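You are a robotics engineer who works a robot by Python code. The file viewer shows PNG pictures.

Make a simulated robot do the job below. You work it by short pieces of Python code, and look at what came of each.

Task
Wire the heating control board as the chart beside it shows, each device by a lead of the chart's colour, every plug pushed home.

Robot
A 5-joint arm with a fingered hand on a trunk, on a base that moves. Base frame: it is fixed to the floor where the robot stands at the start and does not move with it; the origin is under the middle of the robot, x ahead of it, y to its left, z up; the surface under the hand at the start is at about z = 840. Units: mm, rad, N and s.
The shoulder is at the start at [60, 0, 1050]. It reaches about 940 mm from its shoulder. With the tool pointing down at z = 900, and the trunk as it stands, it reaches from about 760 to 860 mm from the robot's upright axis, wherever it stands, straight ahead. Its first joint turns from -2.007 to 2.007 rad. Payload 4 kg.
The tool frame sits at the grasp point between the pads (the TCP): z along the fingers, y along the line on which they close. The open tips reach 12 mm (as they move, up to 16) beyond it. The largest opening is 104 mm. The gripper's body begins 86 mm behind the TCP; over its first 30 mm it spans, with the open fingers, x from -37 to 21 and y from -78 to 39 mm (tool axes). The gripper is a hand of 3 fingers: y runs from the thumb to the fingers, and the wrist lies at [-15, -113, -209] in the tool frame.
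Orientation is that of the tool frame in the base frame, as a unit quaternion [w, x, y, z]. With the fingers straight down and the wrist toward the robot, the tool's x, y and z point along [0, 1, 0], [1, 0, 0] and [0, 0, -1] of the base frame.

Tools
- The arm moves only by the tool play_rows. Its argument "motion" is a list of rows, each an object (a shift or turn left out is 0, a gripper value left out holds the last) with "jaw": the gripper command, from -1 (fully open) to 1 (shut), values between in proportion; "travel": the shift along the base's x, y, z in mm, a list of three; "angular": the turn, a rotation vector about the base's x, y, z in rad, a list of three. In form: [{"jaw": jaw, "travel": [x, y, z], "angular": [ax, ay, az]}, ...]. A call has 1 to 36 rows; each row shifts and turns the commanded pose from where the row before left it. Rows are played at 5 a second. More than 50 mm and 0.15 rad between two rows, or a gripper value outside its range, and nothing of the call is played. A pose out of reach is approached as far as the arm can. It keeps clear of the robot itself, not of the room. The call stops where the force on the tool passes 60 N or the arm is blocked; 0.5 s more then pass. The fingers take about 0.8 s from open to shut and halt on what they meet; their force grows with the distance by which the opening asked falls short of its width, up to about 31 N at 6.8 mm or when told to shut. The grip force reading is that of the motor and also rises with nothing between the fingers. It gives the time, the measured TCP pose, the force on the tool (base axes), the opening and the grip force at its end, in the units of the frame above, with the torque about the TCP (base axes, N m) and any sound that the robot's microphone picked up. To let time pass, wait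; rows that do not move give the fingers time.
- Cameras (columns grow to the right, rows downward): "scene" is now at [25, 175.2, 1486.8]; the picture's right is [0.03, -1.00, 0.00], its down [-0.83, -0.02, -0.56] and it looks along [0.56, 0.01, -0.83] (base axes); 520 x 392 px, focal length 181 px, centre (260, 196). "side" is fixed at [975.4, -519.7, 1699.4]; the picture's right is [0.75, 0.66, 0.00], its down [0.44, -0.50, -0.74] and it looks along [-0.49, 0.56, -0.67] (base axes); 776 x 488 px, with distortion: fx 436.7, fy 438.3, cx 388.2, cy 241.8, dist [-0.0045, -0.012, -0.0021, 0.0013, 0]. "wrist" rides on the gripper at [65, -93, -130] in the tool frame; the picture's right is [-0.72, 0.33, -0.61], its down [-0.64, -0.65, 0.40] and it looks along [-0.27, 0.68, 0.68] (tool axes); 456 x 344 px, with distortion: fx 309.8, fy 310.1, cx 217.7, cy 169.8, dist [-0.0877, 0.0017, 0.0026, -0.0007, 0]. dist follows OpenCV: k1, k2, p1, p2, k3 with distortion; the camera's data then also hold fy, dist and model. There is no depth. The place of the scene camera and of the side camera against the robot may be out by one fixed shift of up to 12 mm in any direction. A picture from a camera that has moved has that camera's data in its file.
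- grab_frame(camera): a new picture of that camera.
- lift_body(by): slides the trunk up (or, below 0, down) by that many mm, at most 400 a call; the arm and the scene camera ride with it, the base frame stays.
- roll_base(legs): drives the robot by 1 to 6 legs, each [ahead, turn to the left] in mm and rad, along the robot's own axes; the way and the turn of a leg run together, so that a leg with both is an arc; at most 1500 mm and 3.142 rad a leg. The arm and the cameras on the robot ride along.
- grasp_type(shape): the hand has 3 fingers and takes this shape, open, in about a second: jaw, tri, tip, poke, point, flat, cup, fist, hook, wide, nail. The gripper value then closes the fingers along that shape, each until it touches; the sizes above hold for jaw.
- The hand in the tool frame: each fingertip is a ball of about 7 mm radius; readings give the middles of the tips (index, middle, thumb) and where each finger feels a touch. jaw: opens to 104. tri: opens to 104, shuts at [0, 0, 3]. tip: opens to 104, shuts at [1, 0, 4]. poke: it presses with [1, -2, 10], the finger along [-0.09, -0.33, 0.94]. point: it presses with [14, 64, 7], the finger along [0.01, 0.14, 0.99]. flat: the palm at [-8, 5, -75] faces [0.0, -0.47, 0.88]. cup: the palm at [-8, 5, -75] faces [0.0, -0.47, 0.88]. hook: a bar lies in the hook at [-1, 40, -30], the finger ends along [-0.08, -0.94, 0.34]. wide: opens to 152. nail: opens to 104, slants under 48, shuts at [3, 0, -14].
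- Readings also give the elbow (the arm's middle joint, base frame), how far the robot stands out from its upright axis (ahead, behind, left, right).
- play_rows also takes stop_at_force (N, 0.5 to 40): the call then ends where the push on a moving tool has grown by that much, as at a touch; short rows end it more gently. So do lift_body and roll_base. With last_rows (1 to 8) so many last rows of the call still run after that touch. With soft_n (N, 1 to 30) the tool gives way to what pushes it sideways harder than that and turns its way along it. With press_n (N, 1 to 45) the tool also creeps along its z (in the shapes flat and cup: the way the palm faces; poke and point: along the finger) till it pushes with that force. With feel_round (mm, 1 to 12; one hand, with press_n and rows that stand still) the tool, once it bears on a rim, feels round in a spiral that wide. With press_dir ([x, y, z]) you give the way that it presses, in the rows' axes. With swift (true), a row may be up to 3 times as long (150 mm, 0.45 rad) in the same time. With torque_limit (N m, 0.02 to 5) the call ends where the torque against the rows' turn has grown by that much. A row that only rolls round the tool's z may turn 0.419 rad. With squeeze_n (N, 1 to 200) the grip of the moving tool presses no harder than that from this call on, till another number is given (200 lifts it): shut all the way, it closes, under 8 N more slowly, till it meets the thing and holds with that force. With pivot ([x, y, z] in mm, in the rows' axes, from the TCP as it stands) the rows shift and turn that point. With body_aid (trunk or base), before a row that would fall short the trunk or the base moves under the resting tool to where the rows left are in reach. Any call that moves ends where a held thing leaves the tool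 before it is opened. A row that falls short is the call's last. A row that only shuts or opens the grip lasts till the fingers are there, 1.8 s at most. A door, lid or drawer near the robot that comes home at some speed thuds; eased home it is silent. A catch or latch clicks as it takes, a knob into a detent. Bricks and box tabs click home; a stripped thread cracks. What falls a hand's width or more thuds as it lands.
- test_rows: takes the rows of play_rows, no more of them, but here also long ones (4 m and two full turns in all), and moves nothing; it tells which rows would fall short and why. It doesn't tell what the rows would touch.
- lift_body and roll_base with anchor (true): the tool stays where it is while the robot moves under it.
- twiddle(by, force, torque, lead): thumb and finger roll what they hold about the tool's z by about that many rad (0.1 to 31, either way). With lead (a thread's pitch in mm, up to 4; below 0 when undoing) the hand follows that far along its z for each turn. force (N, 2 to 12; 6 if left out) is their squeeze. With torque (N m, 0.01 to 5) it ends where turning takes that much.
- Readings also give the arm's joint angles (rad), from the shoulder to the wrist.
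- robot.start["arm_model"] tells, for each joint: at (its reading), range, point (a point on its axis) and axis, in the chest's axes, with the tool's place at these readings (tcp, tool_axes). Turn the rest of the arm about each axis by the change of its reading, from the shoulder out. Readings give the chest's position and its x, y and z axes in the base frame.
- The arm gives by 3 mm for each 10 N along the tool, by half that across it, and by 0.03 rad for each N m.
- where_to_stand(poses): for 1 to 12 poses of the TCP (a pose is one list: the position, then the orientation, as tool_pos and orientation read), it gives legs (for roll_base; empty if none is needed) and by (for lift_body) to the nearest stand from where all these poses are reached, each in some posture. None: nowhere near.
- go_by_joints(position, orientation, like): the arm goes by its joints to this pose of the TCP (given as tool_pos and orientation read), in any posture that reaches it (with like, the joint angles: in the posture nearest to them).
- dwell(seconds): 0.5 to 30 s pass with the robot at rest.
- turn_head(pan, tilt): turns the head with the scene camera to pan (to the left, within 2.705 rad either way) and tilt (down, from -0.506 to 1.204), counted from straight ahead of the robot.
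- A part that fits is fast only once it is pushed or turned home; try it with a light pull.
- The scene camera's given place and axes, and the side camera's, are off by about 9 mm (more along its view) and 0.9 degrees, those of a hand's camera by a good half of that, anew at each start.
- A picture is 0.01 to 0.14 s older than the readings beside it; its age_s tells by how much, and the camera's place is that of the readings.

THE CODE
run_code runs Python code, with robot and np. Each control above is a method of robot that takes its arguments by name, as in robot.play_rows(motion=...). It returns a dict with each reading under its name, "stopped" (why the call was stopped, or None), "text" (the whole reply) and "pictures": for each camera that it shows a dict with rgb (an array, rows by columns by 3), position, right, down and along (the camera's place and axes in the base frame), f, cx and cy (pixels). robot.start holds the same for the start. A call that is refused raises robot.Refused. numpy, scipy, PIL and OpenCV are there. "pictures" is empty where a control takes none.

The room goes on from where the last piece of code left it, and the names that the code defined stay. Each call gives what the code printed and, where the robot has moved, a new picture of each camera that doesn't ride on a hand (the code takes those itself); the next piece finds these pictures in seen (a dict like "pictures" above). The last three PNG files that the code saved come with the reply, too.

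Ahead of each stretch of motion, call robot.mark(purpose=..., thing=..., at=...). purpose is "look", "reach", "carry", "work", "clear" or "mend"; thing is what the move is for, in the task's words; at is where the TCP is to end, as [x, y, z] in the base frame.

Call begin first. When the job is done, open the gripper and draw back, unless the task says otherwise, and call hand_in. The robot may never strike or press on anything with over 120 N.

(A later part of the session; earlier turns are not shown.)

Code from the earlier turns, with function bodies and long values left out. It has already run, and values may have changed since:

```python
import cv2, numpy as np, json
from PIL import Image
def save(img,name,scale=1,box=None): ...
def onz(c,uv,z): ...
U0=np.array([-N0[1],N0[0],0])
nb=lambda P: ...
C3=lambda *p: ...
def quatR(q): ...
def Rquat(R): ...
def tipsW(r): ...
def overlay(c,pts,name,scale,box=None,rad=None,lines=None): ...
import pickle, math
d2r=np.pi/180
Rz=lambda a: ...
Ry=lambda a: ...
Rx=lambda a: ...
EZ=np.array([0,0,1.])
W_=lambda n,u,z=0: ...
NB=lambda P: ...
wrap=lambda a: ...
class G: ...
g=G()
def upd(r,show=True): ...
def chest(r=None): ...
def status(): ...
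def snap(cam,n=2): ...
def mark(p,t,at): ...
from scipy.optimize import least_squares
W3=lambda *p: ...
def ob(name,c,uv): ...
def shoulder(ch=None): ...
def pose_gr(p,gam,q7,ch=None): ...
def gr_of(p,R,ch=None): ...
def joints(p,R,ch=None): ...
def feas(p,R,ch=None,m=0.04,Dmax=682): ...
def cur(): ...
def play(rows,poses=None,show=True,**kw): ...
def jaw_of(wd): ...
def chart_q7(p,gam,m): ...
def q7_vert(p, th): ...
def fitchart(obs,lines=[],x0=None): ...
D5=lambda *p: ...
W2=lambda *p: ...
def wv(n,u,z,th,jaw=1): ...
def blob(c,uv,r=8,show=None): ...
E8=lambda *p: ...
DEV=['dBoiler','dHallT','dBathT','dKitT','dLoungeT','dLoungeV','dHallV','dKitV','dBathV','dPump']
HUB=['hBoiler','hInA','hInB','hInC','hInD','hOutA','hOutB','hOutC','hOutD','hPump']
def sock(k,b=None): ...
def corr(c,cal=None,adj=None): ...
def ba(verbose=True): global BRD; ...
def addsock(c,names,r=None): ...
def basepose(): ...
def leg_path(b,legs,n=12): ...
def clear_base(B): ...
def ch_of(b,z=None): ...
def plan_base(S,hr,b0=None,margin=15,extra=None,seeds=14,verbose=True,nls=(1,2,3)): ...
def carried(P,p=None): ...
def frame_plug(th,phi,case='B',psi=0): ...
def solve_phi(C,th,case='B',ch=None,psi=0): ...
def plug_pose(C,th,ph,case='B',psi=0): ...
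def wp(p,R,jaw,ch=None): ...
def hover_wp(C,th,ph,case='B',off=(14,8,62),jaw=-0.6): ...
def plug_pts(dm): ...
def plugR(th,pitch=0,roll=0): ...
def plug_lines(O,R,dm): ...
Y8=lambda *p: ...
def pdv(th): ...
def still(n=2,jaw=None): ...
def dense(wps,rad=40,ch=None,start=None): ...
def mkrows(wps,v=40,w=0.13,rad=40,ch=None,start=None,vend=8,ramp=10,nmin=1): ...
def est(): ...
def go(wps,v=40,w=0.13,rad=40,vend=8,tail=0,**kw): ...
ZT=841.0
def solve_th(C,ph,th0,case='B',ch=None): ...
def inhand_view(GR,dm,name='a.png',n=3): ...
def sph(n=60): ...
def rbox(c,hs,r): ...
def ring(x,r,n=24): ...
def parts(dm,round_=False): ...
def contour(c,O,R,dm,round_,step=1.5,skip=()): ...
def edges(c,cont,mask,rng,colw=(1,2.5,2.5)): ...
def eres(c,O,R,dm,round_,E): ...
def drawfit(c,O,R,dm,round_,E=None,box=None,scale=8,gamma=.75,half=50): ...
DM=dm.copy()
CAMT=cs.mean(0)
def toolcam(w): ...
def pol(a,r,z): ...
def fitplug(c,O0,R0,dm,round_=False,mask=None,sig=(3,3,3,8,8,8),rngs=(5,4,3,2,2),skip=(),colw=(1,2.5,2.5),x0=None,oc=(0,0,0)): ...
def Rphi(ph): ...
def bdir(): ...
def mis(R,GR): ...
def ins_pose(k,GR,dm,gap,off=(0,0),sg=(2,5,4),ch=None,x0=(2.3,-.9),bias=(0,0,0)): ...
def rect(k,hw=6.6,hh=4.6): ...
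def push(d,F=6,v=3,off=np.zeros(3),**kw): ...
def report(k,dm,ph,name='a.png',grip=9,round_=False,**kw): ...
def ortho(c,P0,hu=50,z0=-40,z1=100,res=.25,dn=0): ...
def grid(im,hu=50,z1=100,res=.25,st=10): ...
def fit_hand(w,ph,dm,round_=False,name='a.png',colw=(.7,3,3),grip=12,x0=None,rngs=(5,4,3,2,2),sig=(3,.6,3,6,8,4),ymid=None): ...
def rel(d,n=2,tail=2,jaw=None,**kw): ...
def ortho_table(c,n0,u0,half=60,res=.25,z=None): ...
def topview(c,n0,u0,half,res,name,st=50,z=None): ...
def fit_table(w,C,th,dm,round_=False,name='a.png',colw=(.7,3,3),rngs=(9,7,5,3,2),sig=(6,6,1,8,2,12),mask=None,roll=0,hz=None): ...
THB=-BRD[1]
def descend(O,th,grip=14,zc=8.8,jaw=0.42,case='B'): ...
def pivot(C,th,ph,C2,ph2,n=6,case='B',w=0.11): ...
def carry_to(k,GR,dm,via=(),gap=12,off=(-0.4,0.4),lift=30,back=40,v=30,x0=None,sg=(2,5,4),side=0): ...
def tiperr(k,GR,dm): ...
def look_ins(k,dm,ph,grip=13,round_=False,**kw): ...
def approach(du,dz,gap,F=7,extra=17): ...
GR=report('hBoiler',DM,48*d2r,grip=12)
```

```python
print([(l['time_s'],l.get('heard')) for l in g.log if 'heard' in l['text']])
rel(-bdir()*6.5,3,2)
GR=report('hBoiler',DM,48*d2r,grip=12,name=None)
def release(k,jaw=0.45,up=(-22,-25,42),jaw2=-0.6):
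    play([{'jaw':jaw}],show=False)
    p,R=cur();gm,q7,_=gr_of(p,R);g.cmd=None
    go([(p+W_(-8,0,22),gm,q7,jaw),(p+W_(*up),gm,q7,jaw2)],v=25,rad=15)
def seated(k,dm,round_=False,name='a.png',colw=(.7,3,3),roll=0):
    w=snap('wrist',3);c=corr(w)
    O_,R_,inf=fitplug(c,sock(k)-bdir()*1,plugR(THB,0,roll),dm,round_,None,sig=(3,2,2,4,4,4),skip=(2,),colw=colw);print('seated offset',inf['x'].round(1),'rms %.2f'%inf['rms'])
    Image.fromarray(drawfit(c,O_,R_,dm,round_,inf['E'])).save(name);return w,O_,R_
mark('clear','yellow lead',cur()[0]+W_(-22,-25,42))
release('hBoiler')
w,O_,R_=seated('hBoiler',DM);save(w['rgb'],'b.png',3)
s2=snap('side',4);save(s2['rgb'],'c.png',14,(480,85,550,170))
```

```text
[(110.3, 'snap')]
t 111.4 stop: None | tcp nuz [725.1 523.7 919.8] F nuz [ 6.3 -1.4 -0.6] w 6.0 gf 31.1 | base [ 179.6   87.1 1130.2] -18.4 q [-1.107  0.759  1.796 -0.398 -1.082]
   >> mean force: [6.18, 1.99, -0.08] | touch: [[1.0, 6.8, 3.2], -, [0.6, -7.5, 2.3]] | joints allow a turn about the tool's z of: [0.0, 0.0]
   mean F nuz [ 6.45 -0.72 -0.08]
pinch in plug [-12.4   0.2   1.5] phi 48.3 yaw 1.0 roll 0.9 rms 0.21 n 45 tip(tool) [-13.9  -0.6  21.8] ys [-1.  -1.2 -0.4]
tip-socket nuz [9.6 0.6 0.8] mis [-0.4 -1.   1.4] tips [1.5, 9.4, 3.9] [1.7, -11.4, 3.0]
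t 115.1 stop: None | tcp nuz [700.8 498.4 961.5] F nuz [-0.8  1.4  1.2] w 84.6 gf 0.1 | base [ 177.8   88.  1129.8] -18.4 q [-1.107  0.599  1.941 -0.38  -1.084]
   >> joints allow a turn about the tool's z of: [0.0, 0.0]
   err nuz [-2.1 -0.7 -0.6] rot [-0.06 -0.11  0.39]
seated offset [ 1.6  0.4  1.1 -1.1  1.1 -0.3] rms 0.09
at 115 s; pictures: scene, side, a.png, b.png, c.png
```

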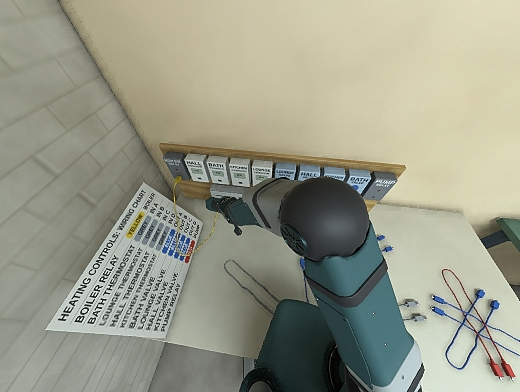

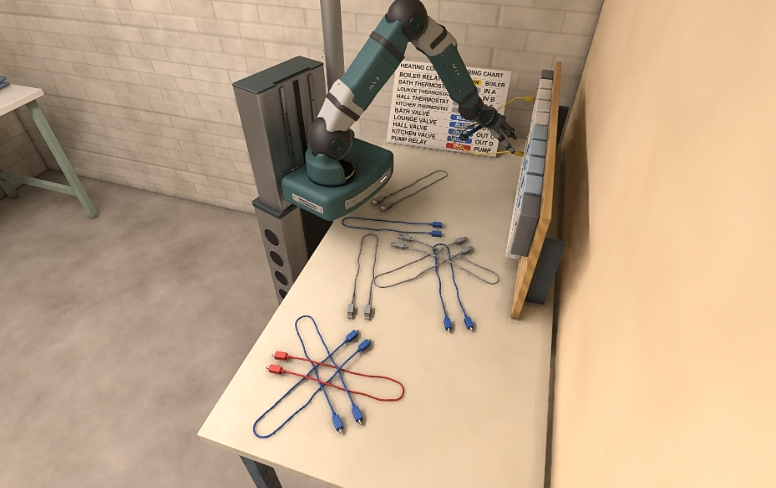

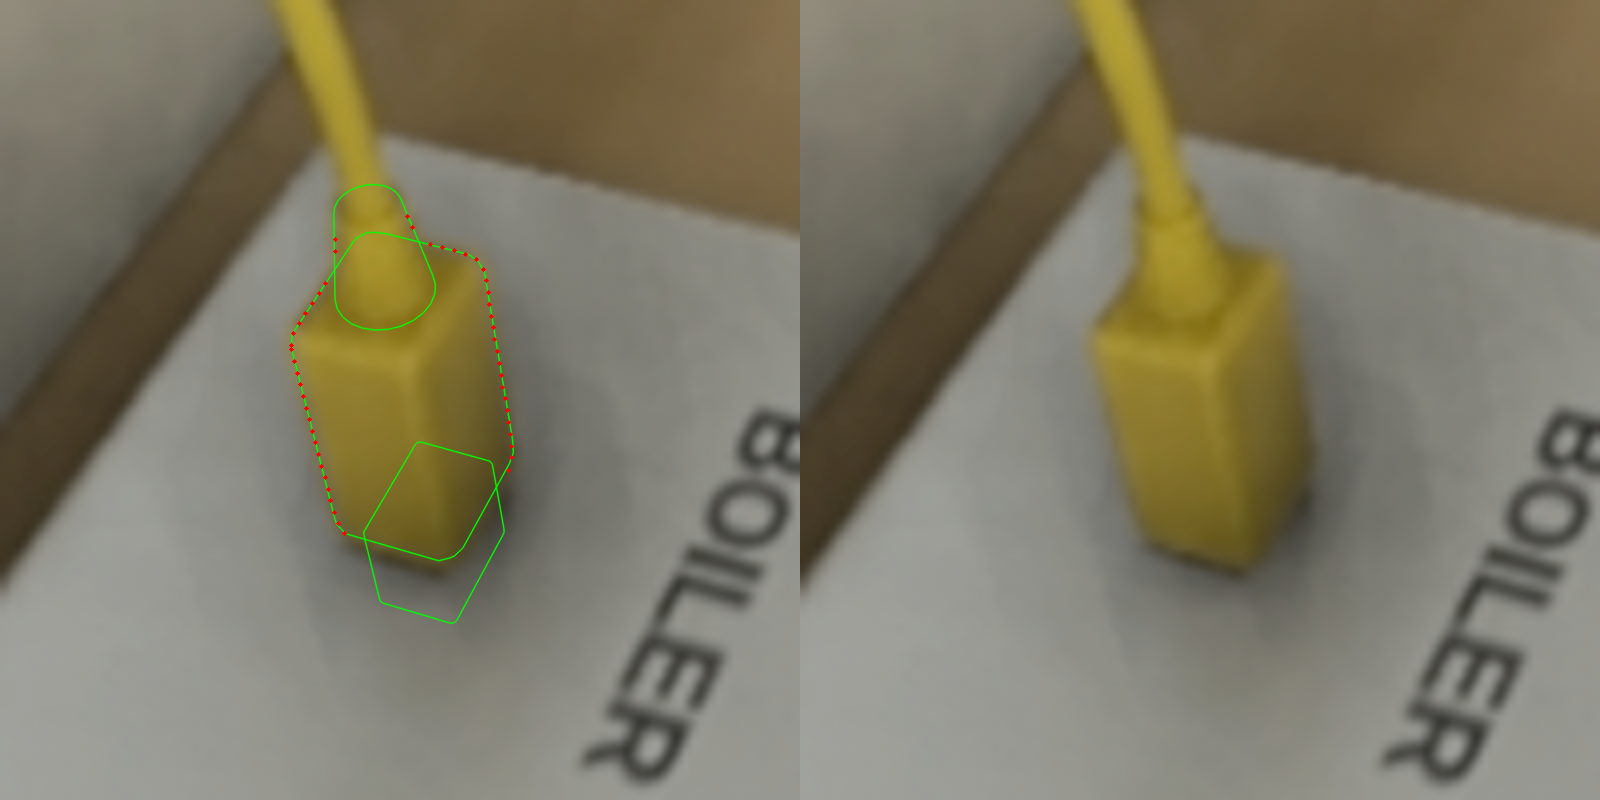

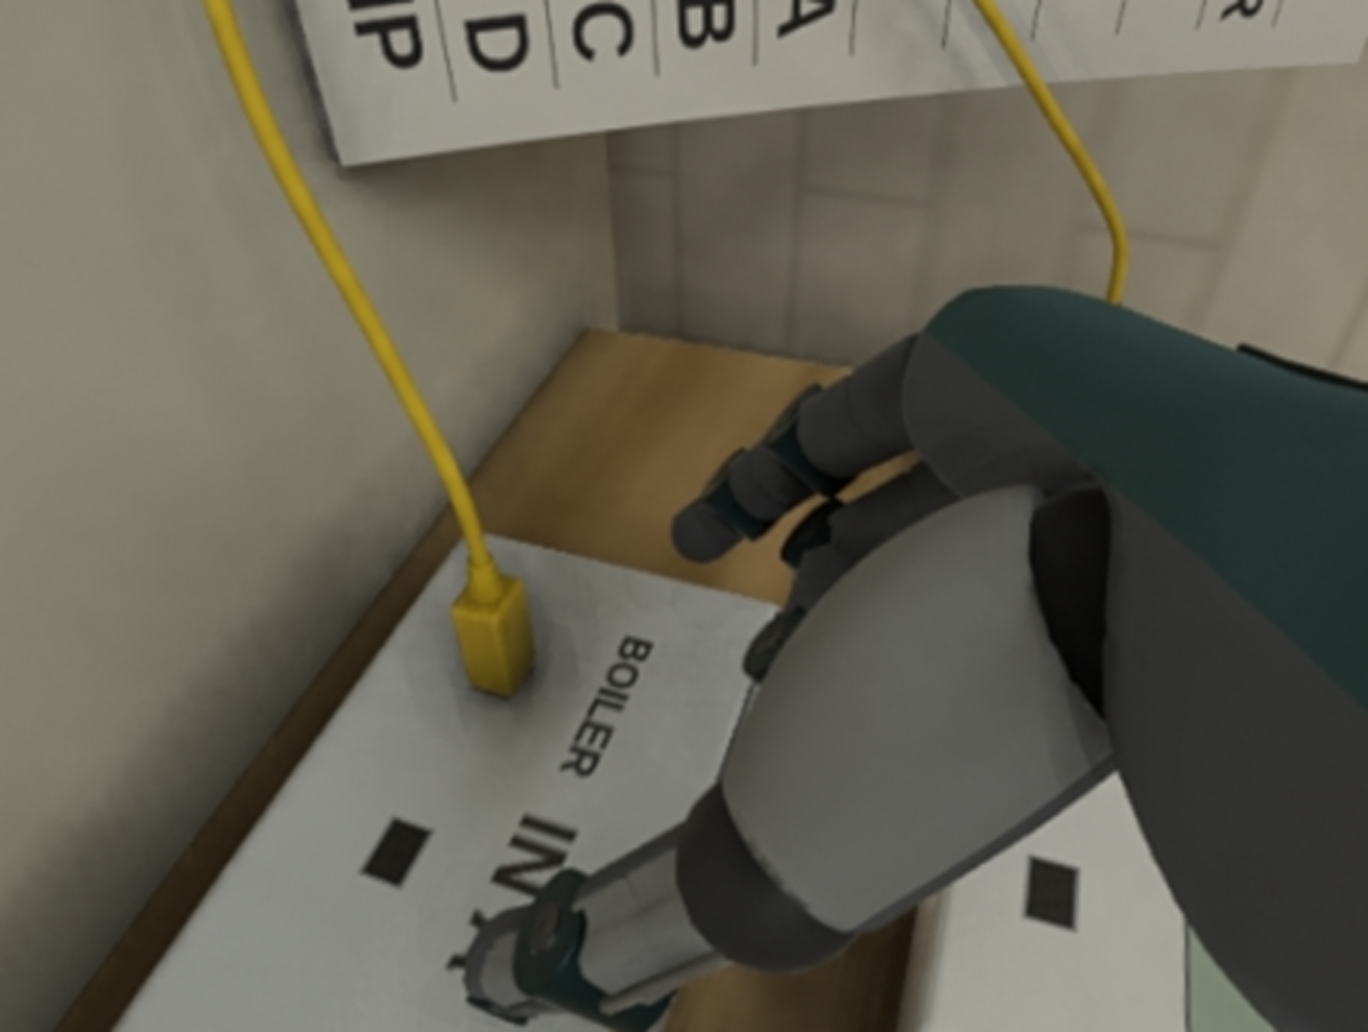

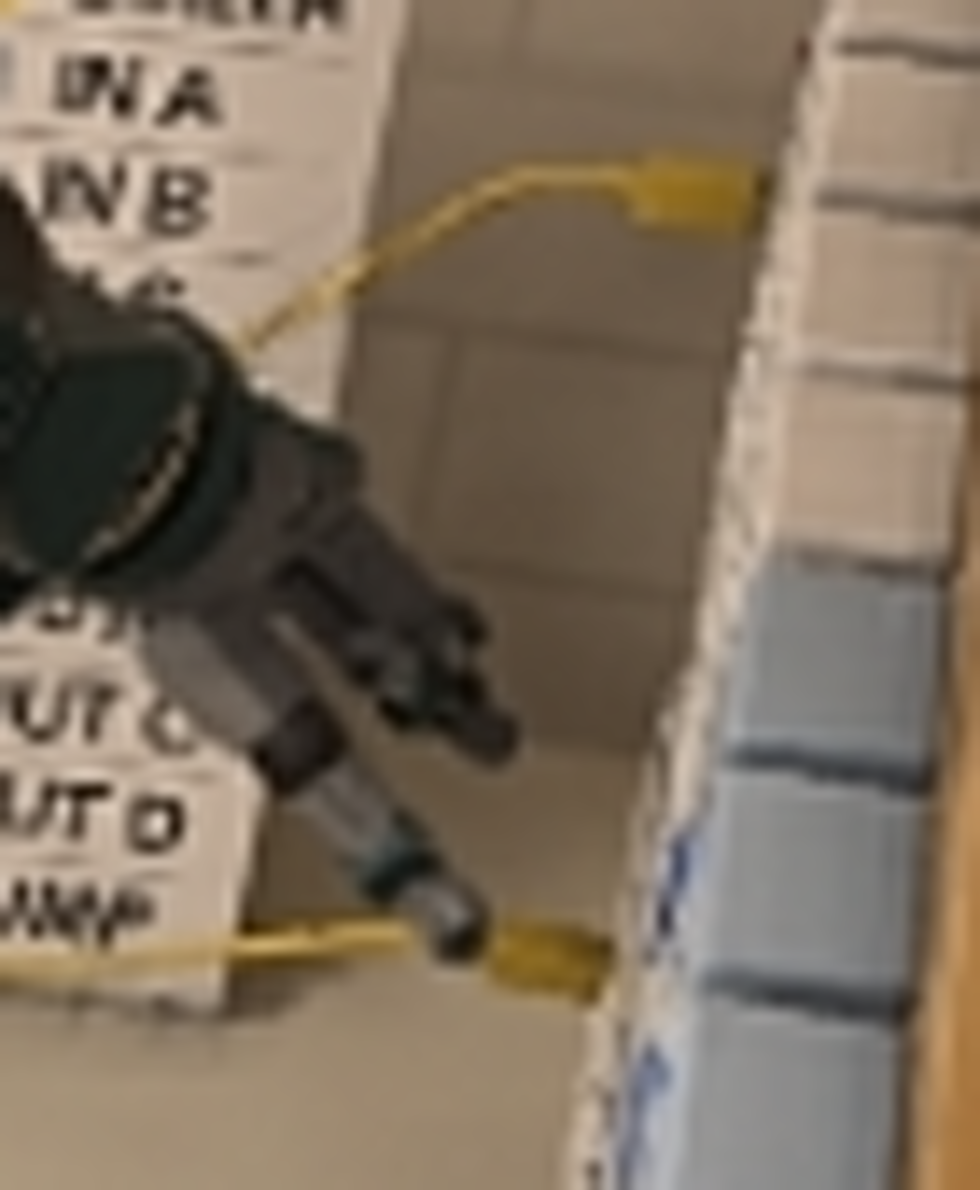

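```python
addsock(w,['hInA','dBathT'])
Cs=sock('dBoiler')-bdir()*(1.5+16)+EZ*0.8-U0*0.9
ph=solve_phi(Cs,THB)[0];p,R=plug_pose(Cs,THB,ph);e=wp(p,R,0.4)
mark('work','yellow lead',p)
go([(W_(675,540,1075),e[1],e[2],0.4),(p+W_(-14,-12,48),)+e[1:],(p+W_(-6,0,24),)+e[1:],e],v=34,rad=[50,25,10],vend=3)
play([{'jaw':1}])
GR=report('dBoiler',DM,ph,grip=16)
push(22,20,v=3)
GR=report('dBoiler',DM,ph,grip=16,name='b.png')
```

```text
hInA [2.6 1.3]; dBathT [0.1 1. ]; 
t 117.8 stop: None | tcp nuz [ 722.   676.2 1048.2] F nuz [0.2 0.2 0.8] w 27.8 gf 0.1 | base [ 177.7   88.  1129.8] -18.4 q [-1.236  0.853  1.093  0.344 -0.852]
   >> joints allow a turn about the tool's z of: [0.0, 0.0]
   err nuz [-1.7  0.7 -0. ] rot [ 0.06  0.21 -0.05]
t 120.0 stop: None | tcp nuz [ 724.   675.6 1048.1] F nuz [-0.1  0.2  0.1] w 5.6 gf 30.8 | base [ 177.9   88.1 1129.8] -18.4 q [-1.236  0.853  1.093  0.342 -0.852]
   >> mean force: [0.44, 0.19, -0.03] | touch: [[1.0, 6.8, 4.2], -, [-0.1, -7.3, 3.2]] | joints allow a turn about the tool's z of: [0.0, 0.0]
pinch in plug [-14.6  -0.   -1.2] phi 34.9 yaw 1.3 roll 0.5 rms 0.19 n 47 tip(tool) [-21.1   0.   17. ] ys [-0.4 -1.2 -0.2]
tip-socket nuz [8.4 0.2 1.6] mis [ 0.6 -0.4  1.3] tips [1.1, 11.4, 4.6] [-0.1, -12.2, 2.8]
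t 122.0 stop: stopped in row 8: the force on the tool changed by as much as was asked; the commanded pose now lies on the row's line, as far along as the tool got | tcp nuz [ 727.8  675.9 1048.6] F nuz [-8.8  2.3  0.3] w 6.1 gf 31.2 | base [ 177.6   88.1 1128.6] -18.5 q [-1.23   0.873  1.052  0.374 -0.85 ]
   >> touch: [[1.1, 7.2, 3.6], -, [2.1, -7.8, 2.6]] | joints allow a turn about the tool's z of: [0.0, 0.0] | heard: snap | stopped in row 8: the force on the tool changed by as much as was asked; the commanded pose now lies on the row's line, as far along as the tool got
   err nuz [-18.    0.5   0.4] rot [-0.31  0.49  0.78]
pinch in plug [-12.8  -0.1  -0.2] phi 34.9 yaw 0.7 roll 2.4 rms 0.16 n 50 tip(tool) [-19.1  -0.3  16.8] ys [-0.3 -1.2 -0.3]
tip-socket nuz [10.4 -0.1  1. ] mis [ 2.  -0.8  0.1] tips [1.1, 11.4, 4.6] [2.1, -12.1, 2.5]
at 122 s; pictures: scene, side, a.png, b.png
```

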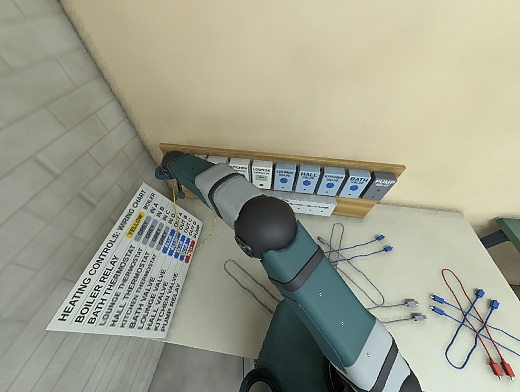

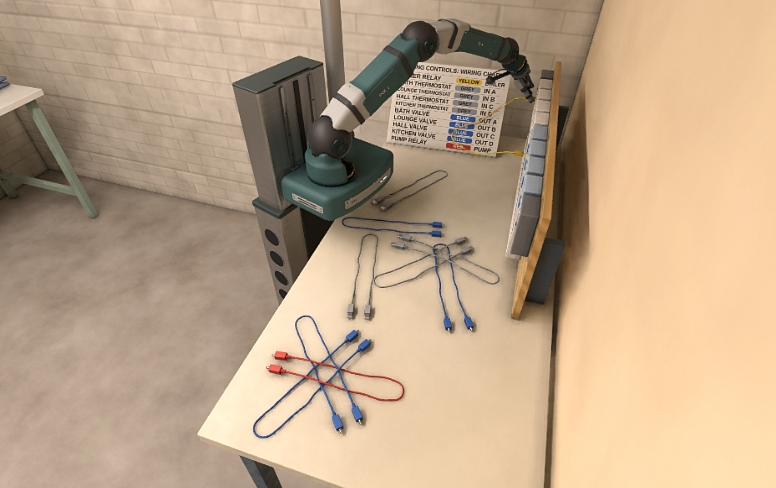

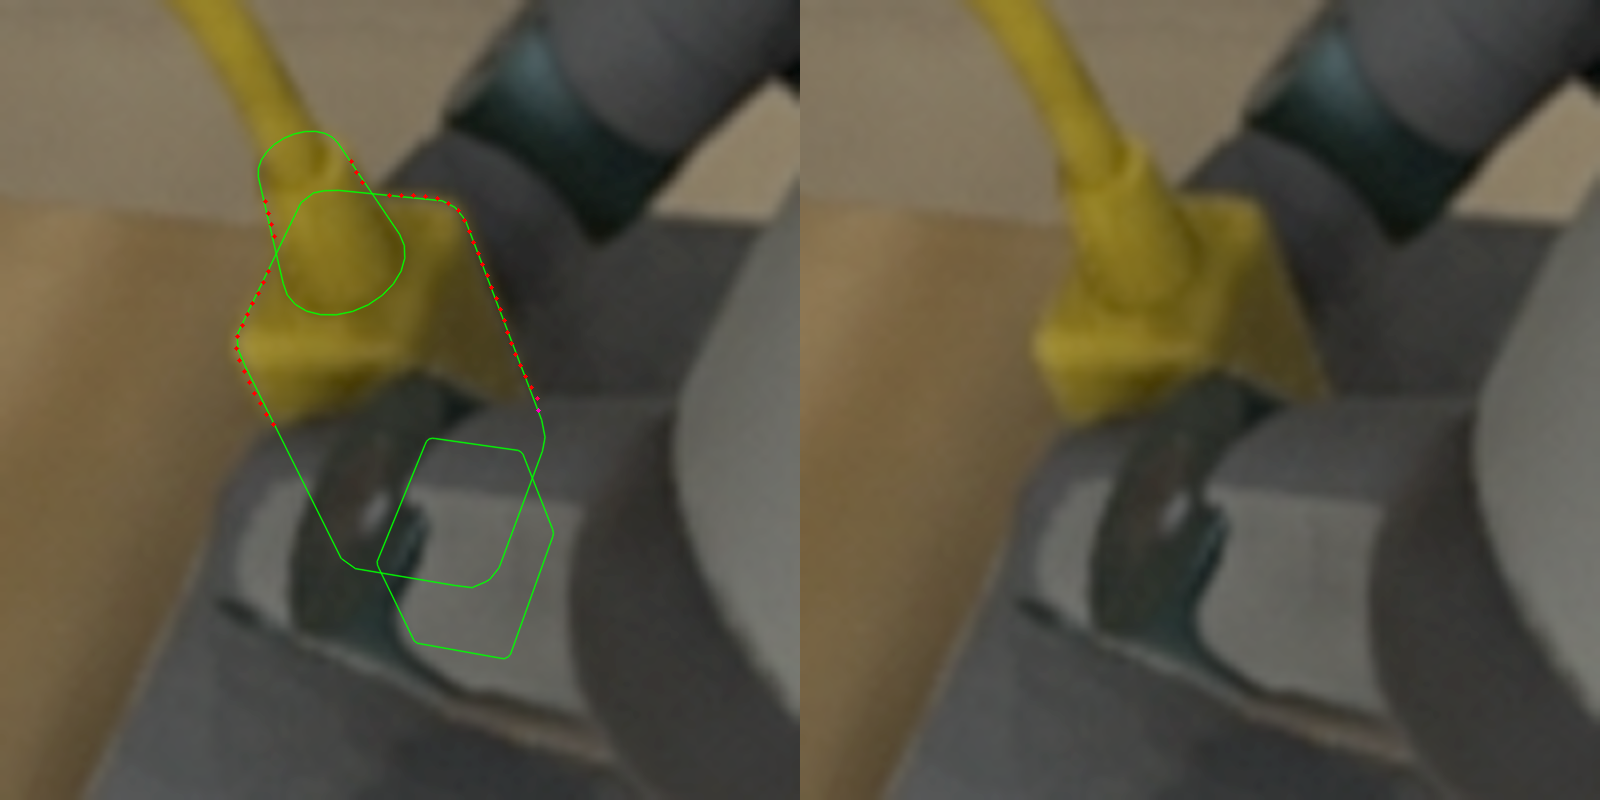

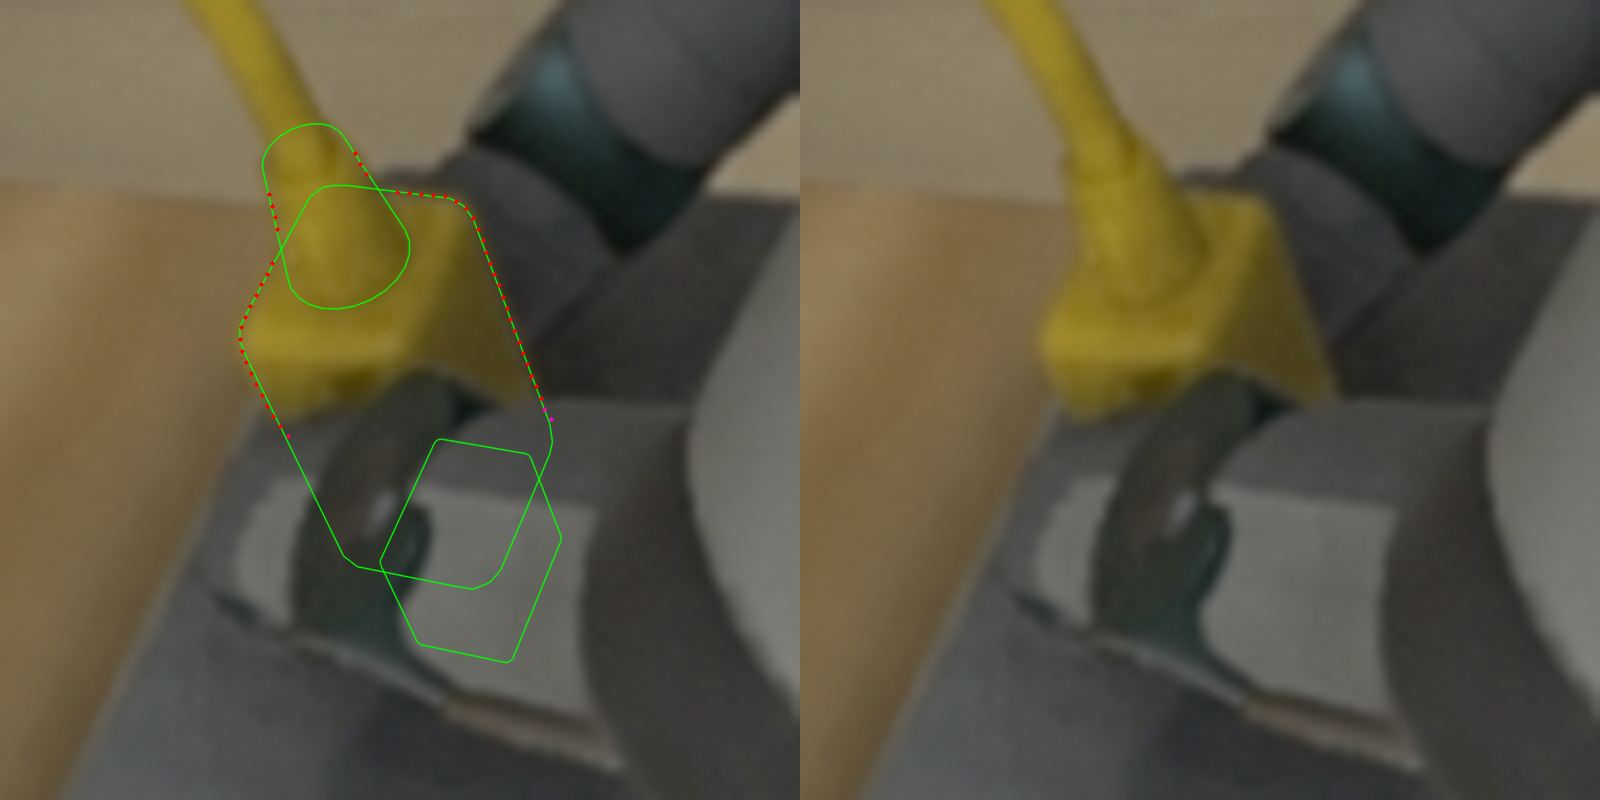

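```python
rel(-bdir()*7,3,2)
mark('clear','yellow lead',cur()[0]+W_(-22,-25,42))
release('dBoiler')
w,O_,R_=seated('dBoiler',DM)
def options(C,th,S,h=0,case='B'):
    ch=ch_of(np.array([S[0]-60*math.cos(h*d2r),S[1]-60*math.sin(h*d2r),h*d2r]));out=[]
    for ph in solve_phi(C,th,case,ch):
        p,R=plug_pose(C,th,ph,case);q,D=joints(p,R,ch);out.append((round(ph/d2r),None if q is None else q.round(2),round(D),feas(p,R,ch)))
    return out
CA=W_(356,192,ZT+9)
for S in((-80,173),(-100,180),(-60,300)): print(S,options(CA,-121*d2r,S,-18))
for k in('dHallT','hInC','dBathT','hInA'): print(k,options(sock(k)-bdir()*14,THB,(285,-45)))
b1=leg_path(basepose(),[[-350,0]])[-1];print(b1)
legs=plan_base(np.array([285,-45]),(-6,6),b0=b1)
```

```text
t 123.2 stop: None | tcp nuz [ 726.5  674.9 1048.1] F nuz [7.4 1.6 0. ] w 5.7 gf 30.8 | base [ 179.    87.6 1129.3] -18.5 q [-1.232  0.855  1.089  0.34  -0.845]
   >> mean force: [5.34, 4.76, 0.05] | touch: [[1.4, 7.2, 4.4], -, [0.8, -6.9, 2.5]] | joints allow a turn about the tool's z of: [0.0, 0.0]
   mean F nuz [6.82 2.15 0.05]
t 126.7 stop: None | tcp nuz [ 701.9  649.  1091.3] F nuz [-0.3  0.8  0.1] w 80.0 gf 0.0 | base [ 178.5   87.1 1129.5] -18.4 q [-1.236  0.696  1.244  0.346 -0.848]
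   >> joints allow a turn about the tool's z of: [0.0, 0.0]
   err nuz [-2.4 -2.3  0.2] rot [-0.3   0.01  0.13]
seated offset [ 1.5 -0.4  2.3  1.5  1.3 -0.9] rms 0.12
(-80, 173) [(-25, array([-0.28,  0.6 ,  2.46, -0.68,  0.65]), 302, True)]
(-100, 180) [(-24, array([-0.26,  0.61,  2.4 , -0.62,  0.63]), 322, True)]
(-60, 300) [(-10, array([-0.  ,  0.55,  2.42, -0.49,  0.29]), 316, True)]
dHallT [(29, array([-0.98,  0.87,  1.03,  0.43, -0.75]), 640, True)]
hInC [(46, array([-0.8 ,  0.66,  2.03, -0.52, -1.04]), 431, True)]
dBathT [(34, array([-0.92,  0.63,  1.48,  0.18, -0.84]), 562, True)]
hInA [(36, array([-0.89,  0.78,  1.67, -0.18, -0.89]), 522, True)]
[-153.592  197.603   -0.321]
legs [[263.0, -0.564], [192.6, 0.78]] cost 8.6 end [225. -39.] -6.0 clear 18.0
at 127 s; pictures: scene, side, a.png
```

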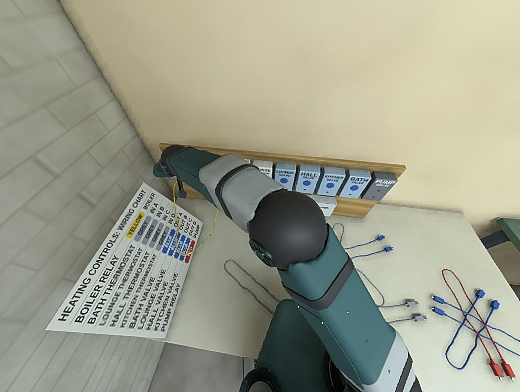

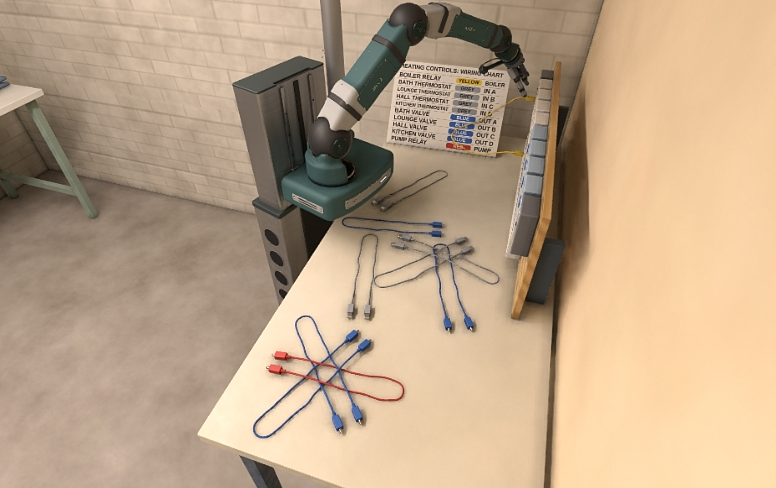

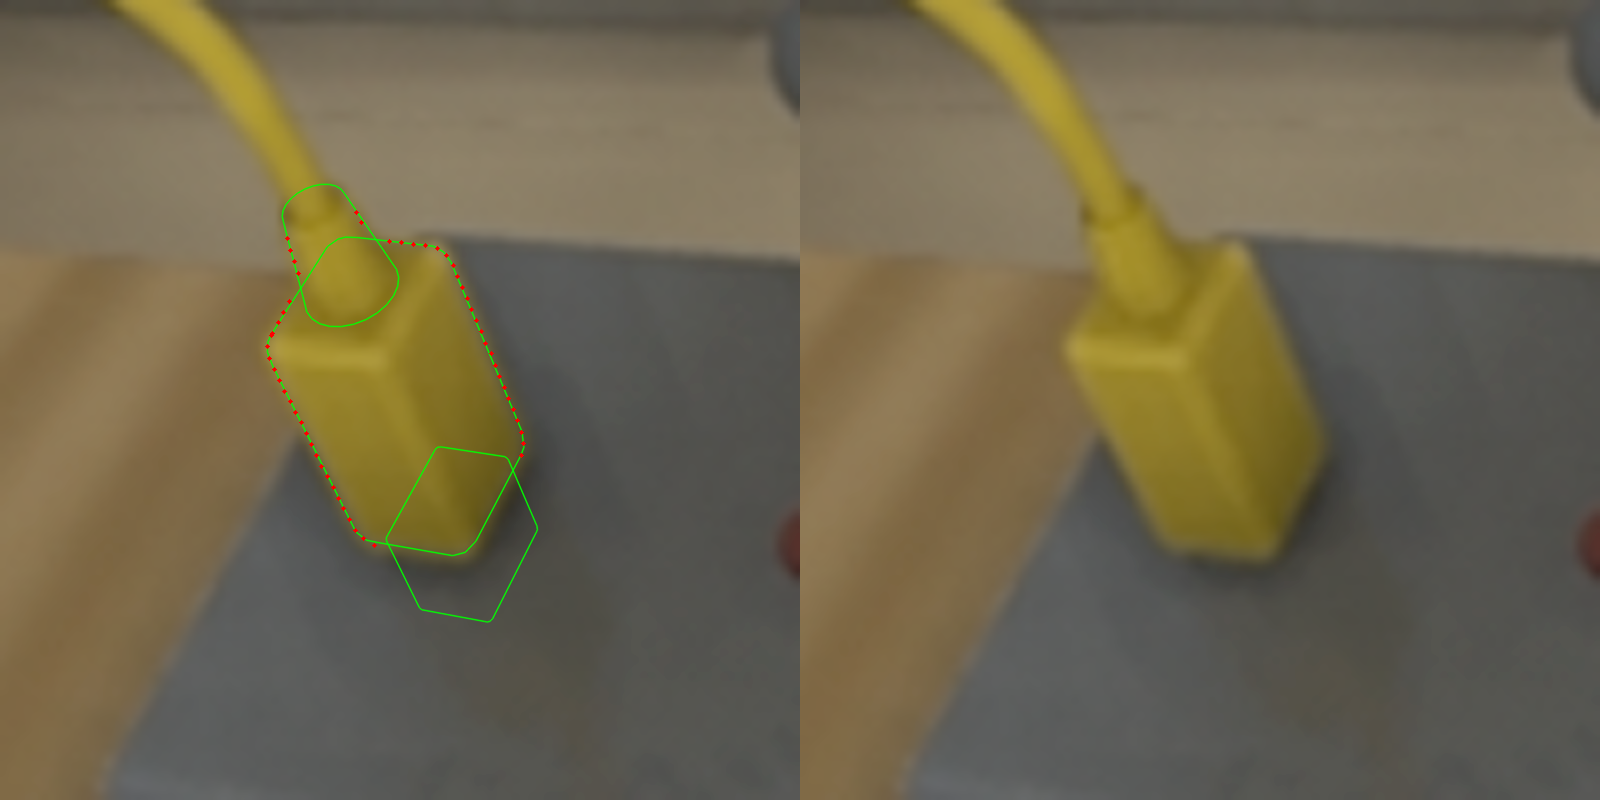

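```python
def drive(legs,**kw):
    r=upd(robot.roll_base(legs=legs,**kw));g.cmd=None;return r
mark('reach','grey lead',CA)
p,R=est();gm,q7,_=gr_of(p,R)
go([(W_(660,500,1110),gm,q7*0.6,-0.6),(W_(670,110,1040),2.42,0.5,-0.6)],rad=80)
drive([[-360,0]])
th=-121*d2r;ph=solve_phi(CA,th)[0];hv=hover_wp(CA,th,ph,off=(14,6,60))
go([hv])
w=snap('wrist',4);O,th2,R_=fit_table(w,CA,th,DM,colw=(1,2.5,2.5));save(w['rgb'],'b.png',3)
```

```text
t 131.0 stop: None | tcp nuz [ 669.9  110.3 1039.8] F nuz [ 0.5  0.3 -0.1] w 80.0 gf 0.1 | base [ 178.3   86.7 1129.5] -18.4 q [-0.347 -0.017  2.416  0.028  0.503]
   >> joints allow a turn about the tool's z of: [0.0, 0.0]
   err nuz [-0.1  0.3 -0.2] rot [ 0.03  0.32 -0.18]
t 133.4 stop: None | tcp nuz [ 325.2  220.9 1040.1] F nuz [-0.6 -0.6  0. ] w 80.0 gf 0.1 | base [-165.3  202.4 1129. ] -18.6 q [-0.344 -0.019  2.416  0.028  0.499]
t 134.9 stop: None | tcp nuz [333.1 162.5 903.8] F nuz [0.1 0.7 0.4] w 80.0 gf 0.2 | base [-166.7  203.3 1129.3] -18.6 q [-0.204  0.419  2.477 -0.506  0.623]
   >> joints allow a turn about the tool's z of: [0.0, 0.0]
   err nuz [1.2 0.9 1.5] rot [-0.06 -0.03  0.11]
plug front [346.6 180.4 847.9] th -122.2 x [ 1.  -1.8  0.3 -7.2 -0.9 -1.3] rms 0.32 n 107
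at 135 s; pictures: scene, side, a.png, b.png
```

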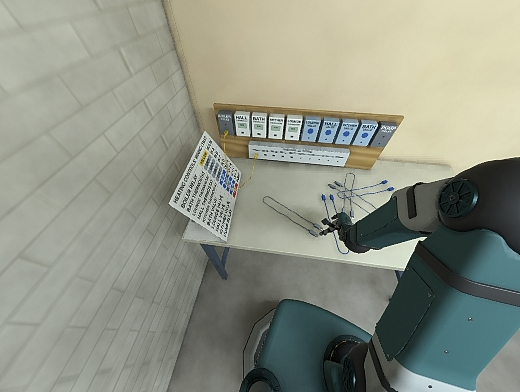

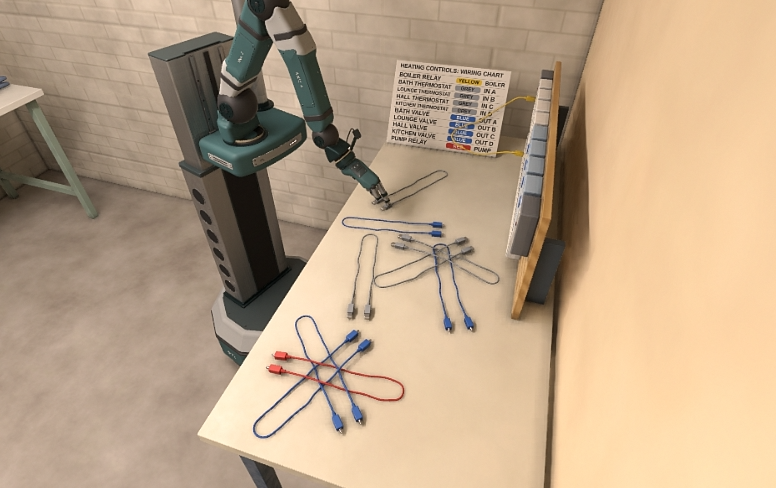

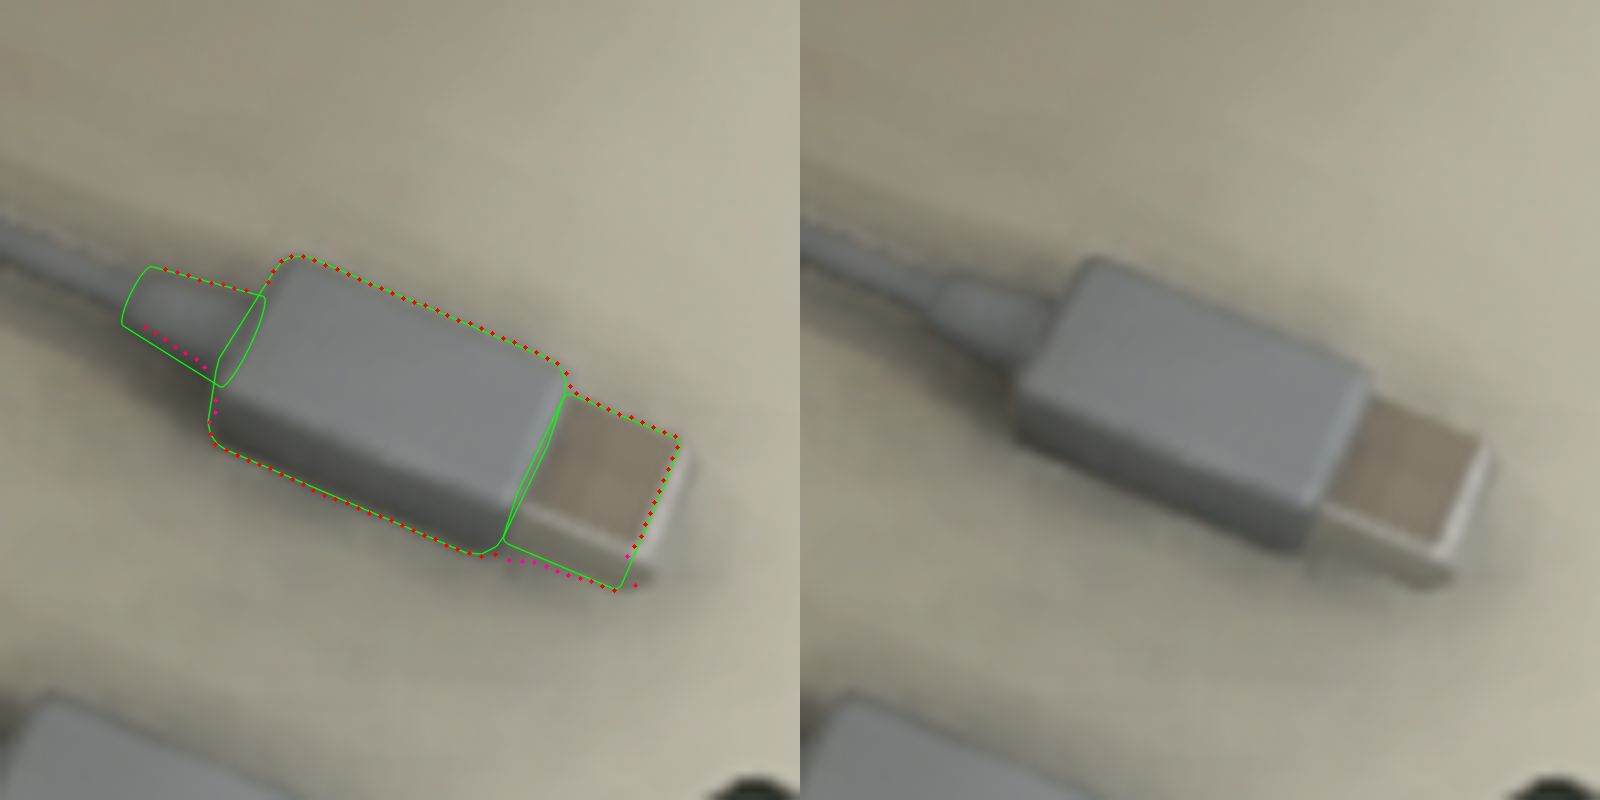

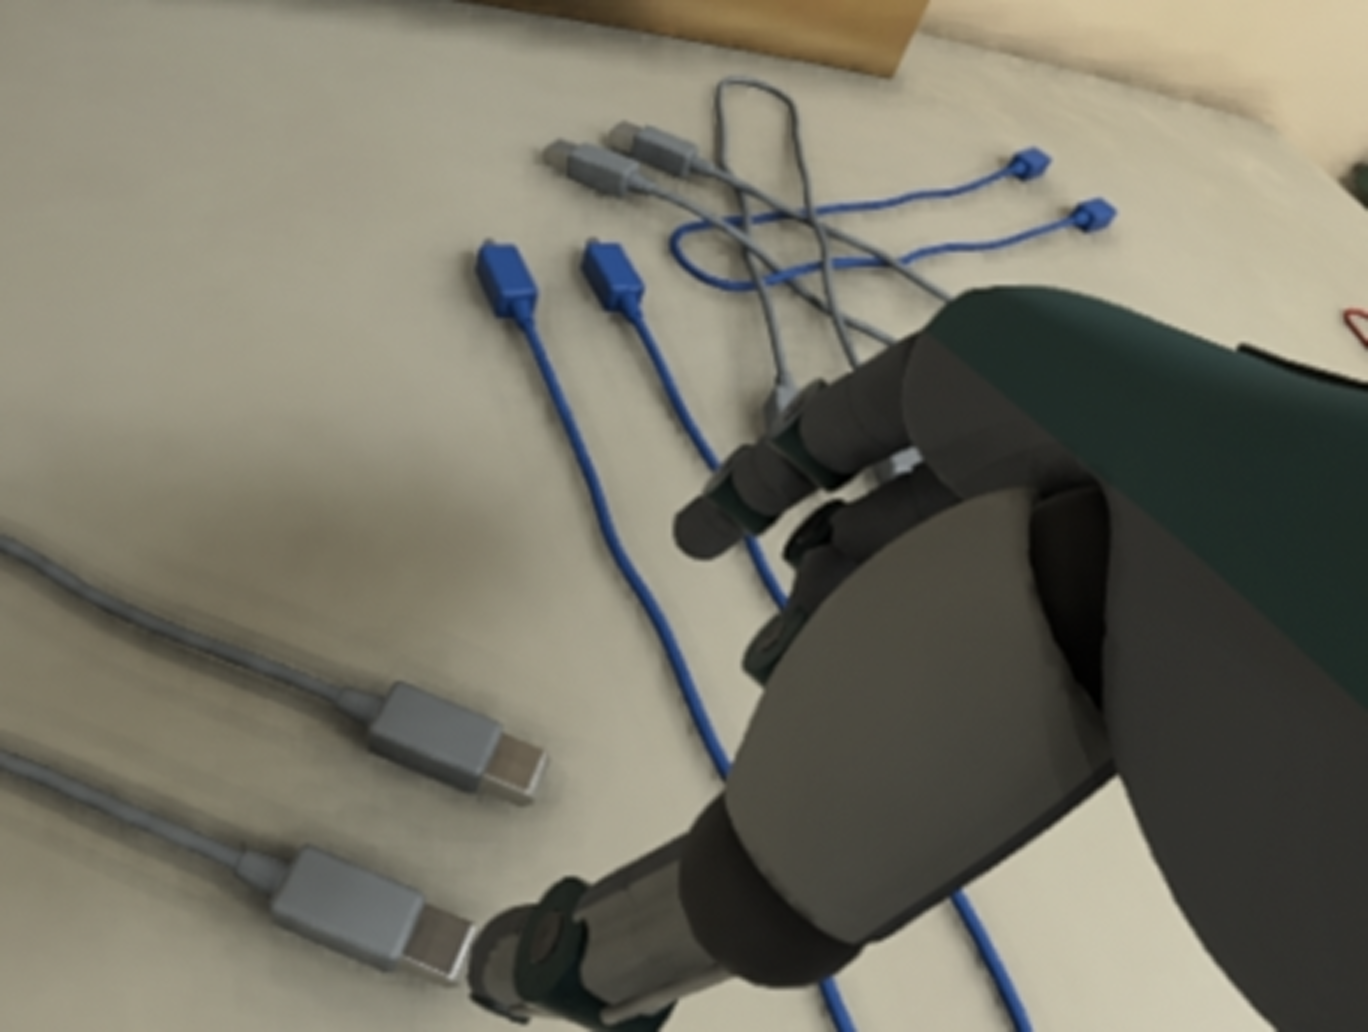

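```python
def fit_dims(c,inits,D0,round_=False,colw=(1,2.5,2.5),sg=None,mask=None):
    xs=np.array([v for q in inits for v in q]+[0.]);dm=D0.copy();n=len(inits)
    TT=lambda x,dm,k:(W_(x[3*k],x[3*k+1],ZT+dm[2]/2+x[-1]),plugR(x[3*k+2]))
    for rg in (5,3,2,2,1.5):
        Es=[edges(c,contour(c,*TT(xs,dm,k),dm,round_)[0],mask,rg,colw) for k in range(n)]
        def f(z):
            r=np.concatenate([eres(c,*TT(z[:3*n+1],z[3*n+1:],k),z[3*n+1:],round_,Es[k]) for k in range(n)])/.4
            return np.r_[np.sign(r)*np.sqrt(np.log1p(r*r))*.6,z[3*n]/.5,(z[3*n+1:]-D0)/(0.5 if sg is None else sg)]
        s=least_squares(f,np.r_[xs,dm]);xs,dm=s.x[:3*n+1],s.x[3*n+1:]
    Image.fromarray(np.vstack([drawfit(c,*TT(xs,dm,k),dm,round_,Es[k],scale=7) for k in range(n)])).save('a.png');print(xs,dm);return xs,dm
P1=onz(corr(w),W3(410,930),ZT+7)
xs,DG=fit_dims(corr(w),[(346.6,180.4,th2),(NB(P1)[0],NB(P1)[1],th2)],np.array([28,14.7,11.2,12,11.7,8,9.5,3.4,2.3,1.4]))
```

```text
[347.117 180.277  -2.129 310.915 201.439  -2.124  -0.032] [27.322 15.068 11.535 11.701 12.055  8.141  9.514  3.425  2.427  1.422]
at 135 s; pictures: a.png
```

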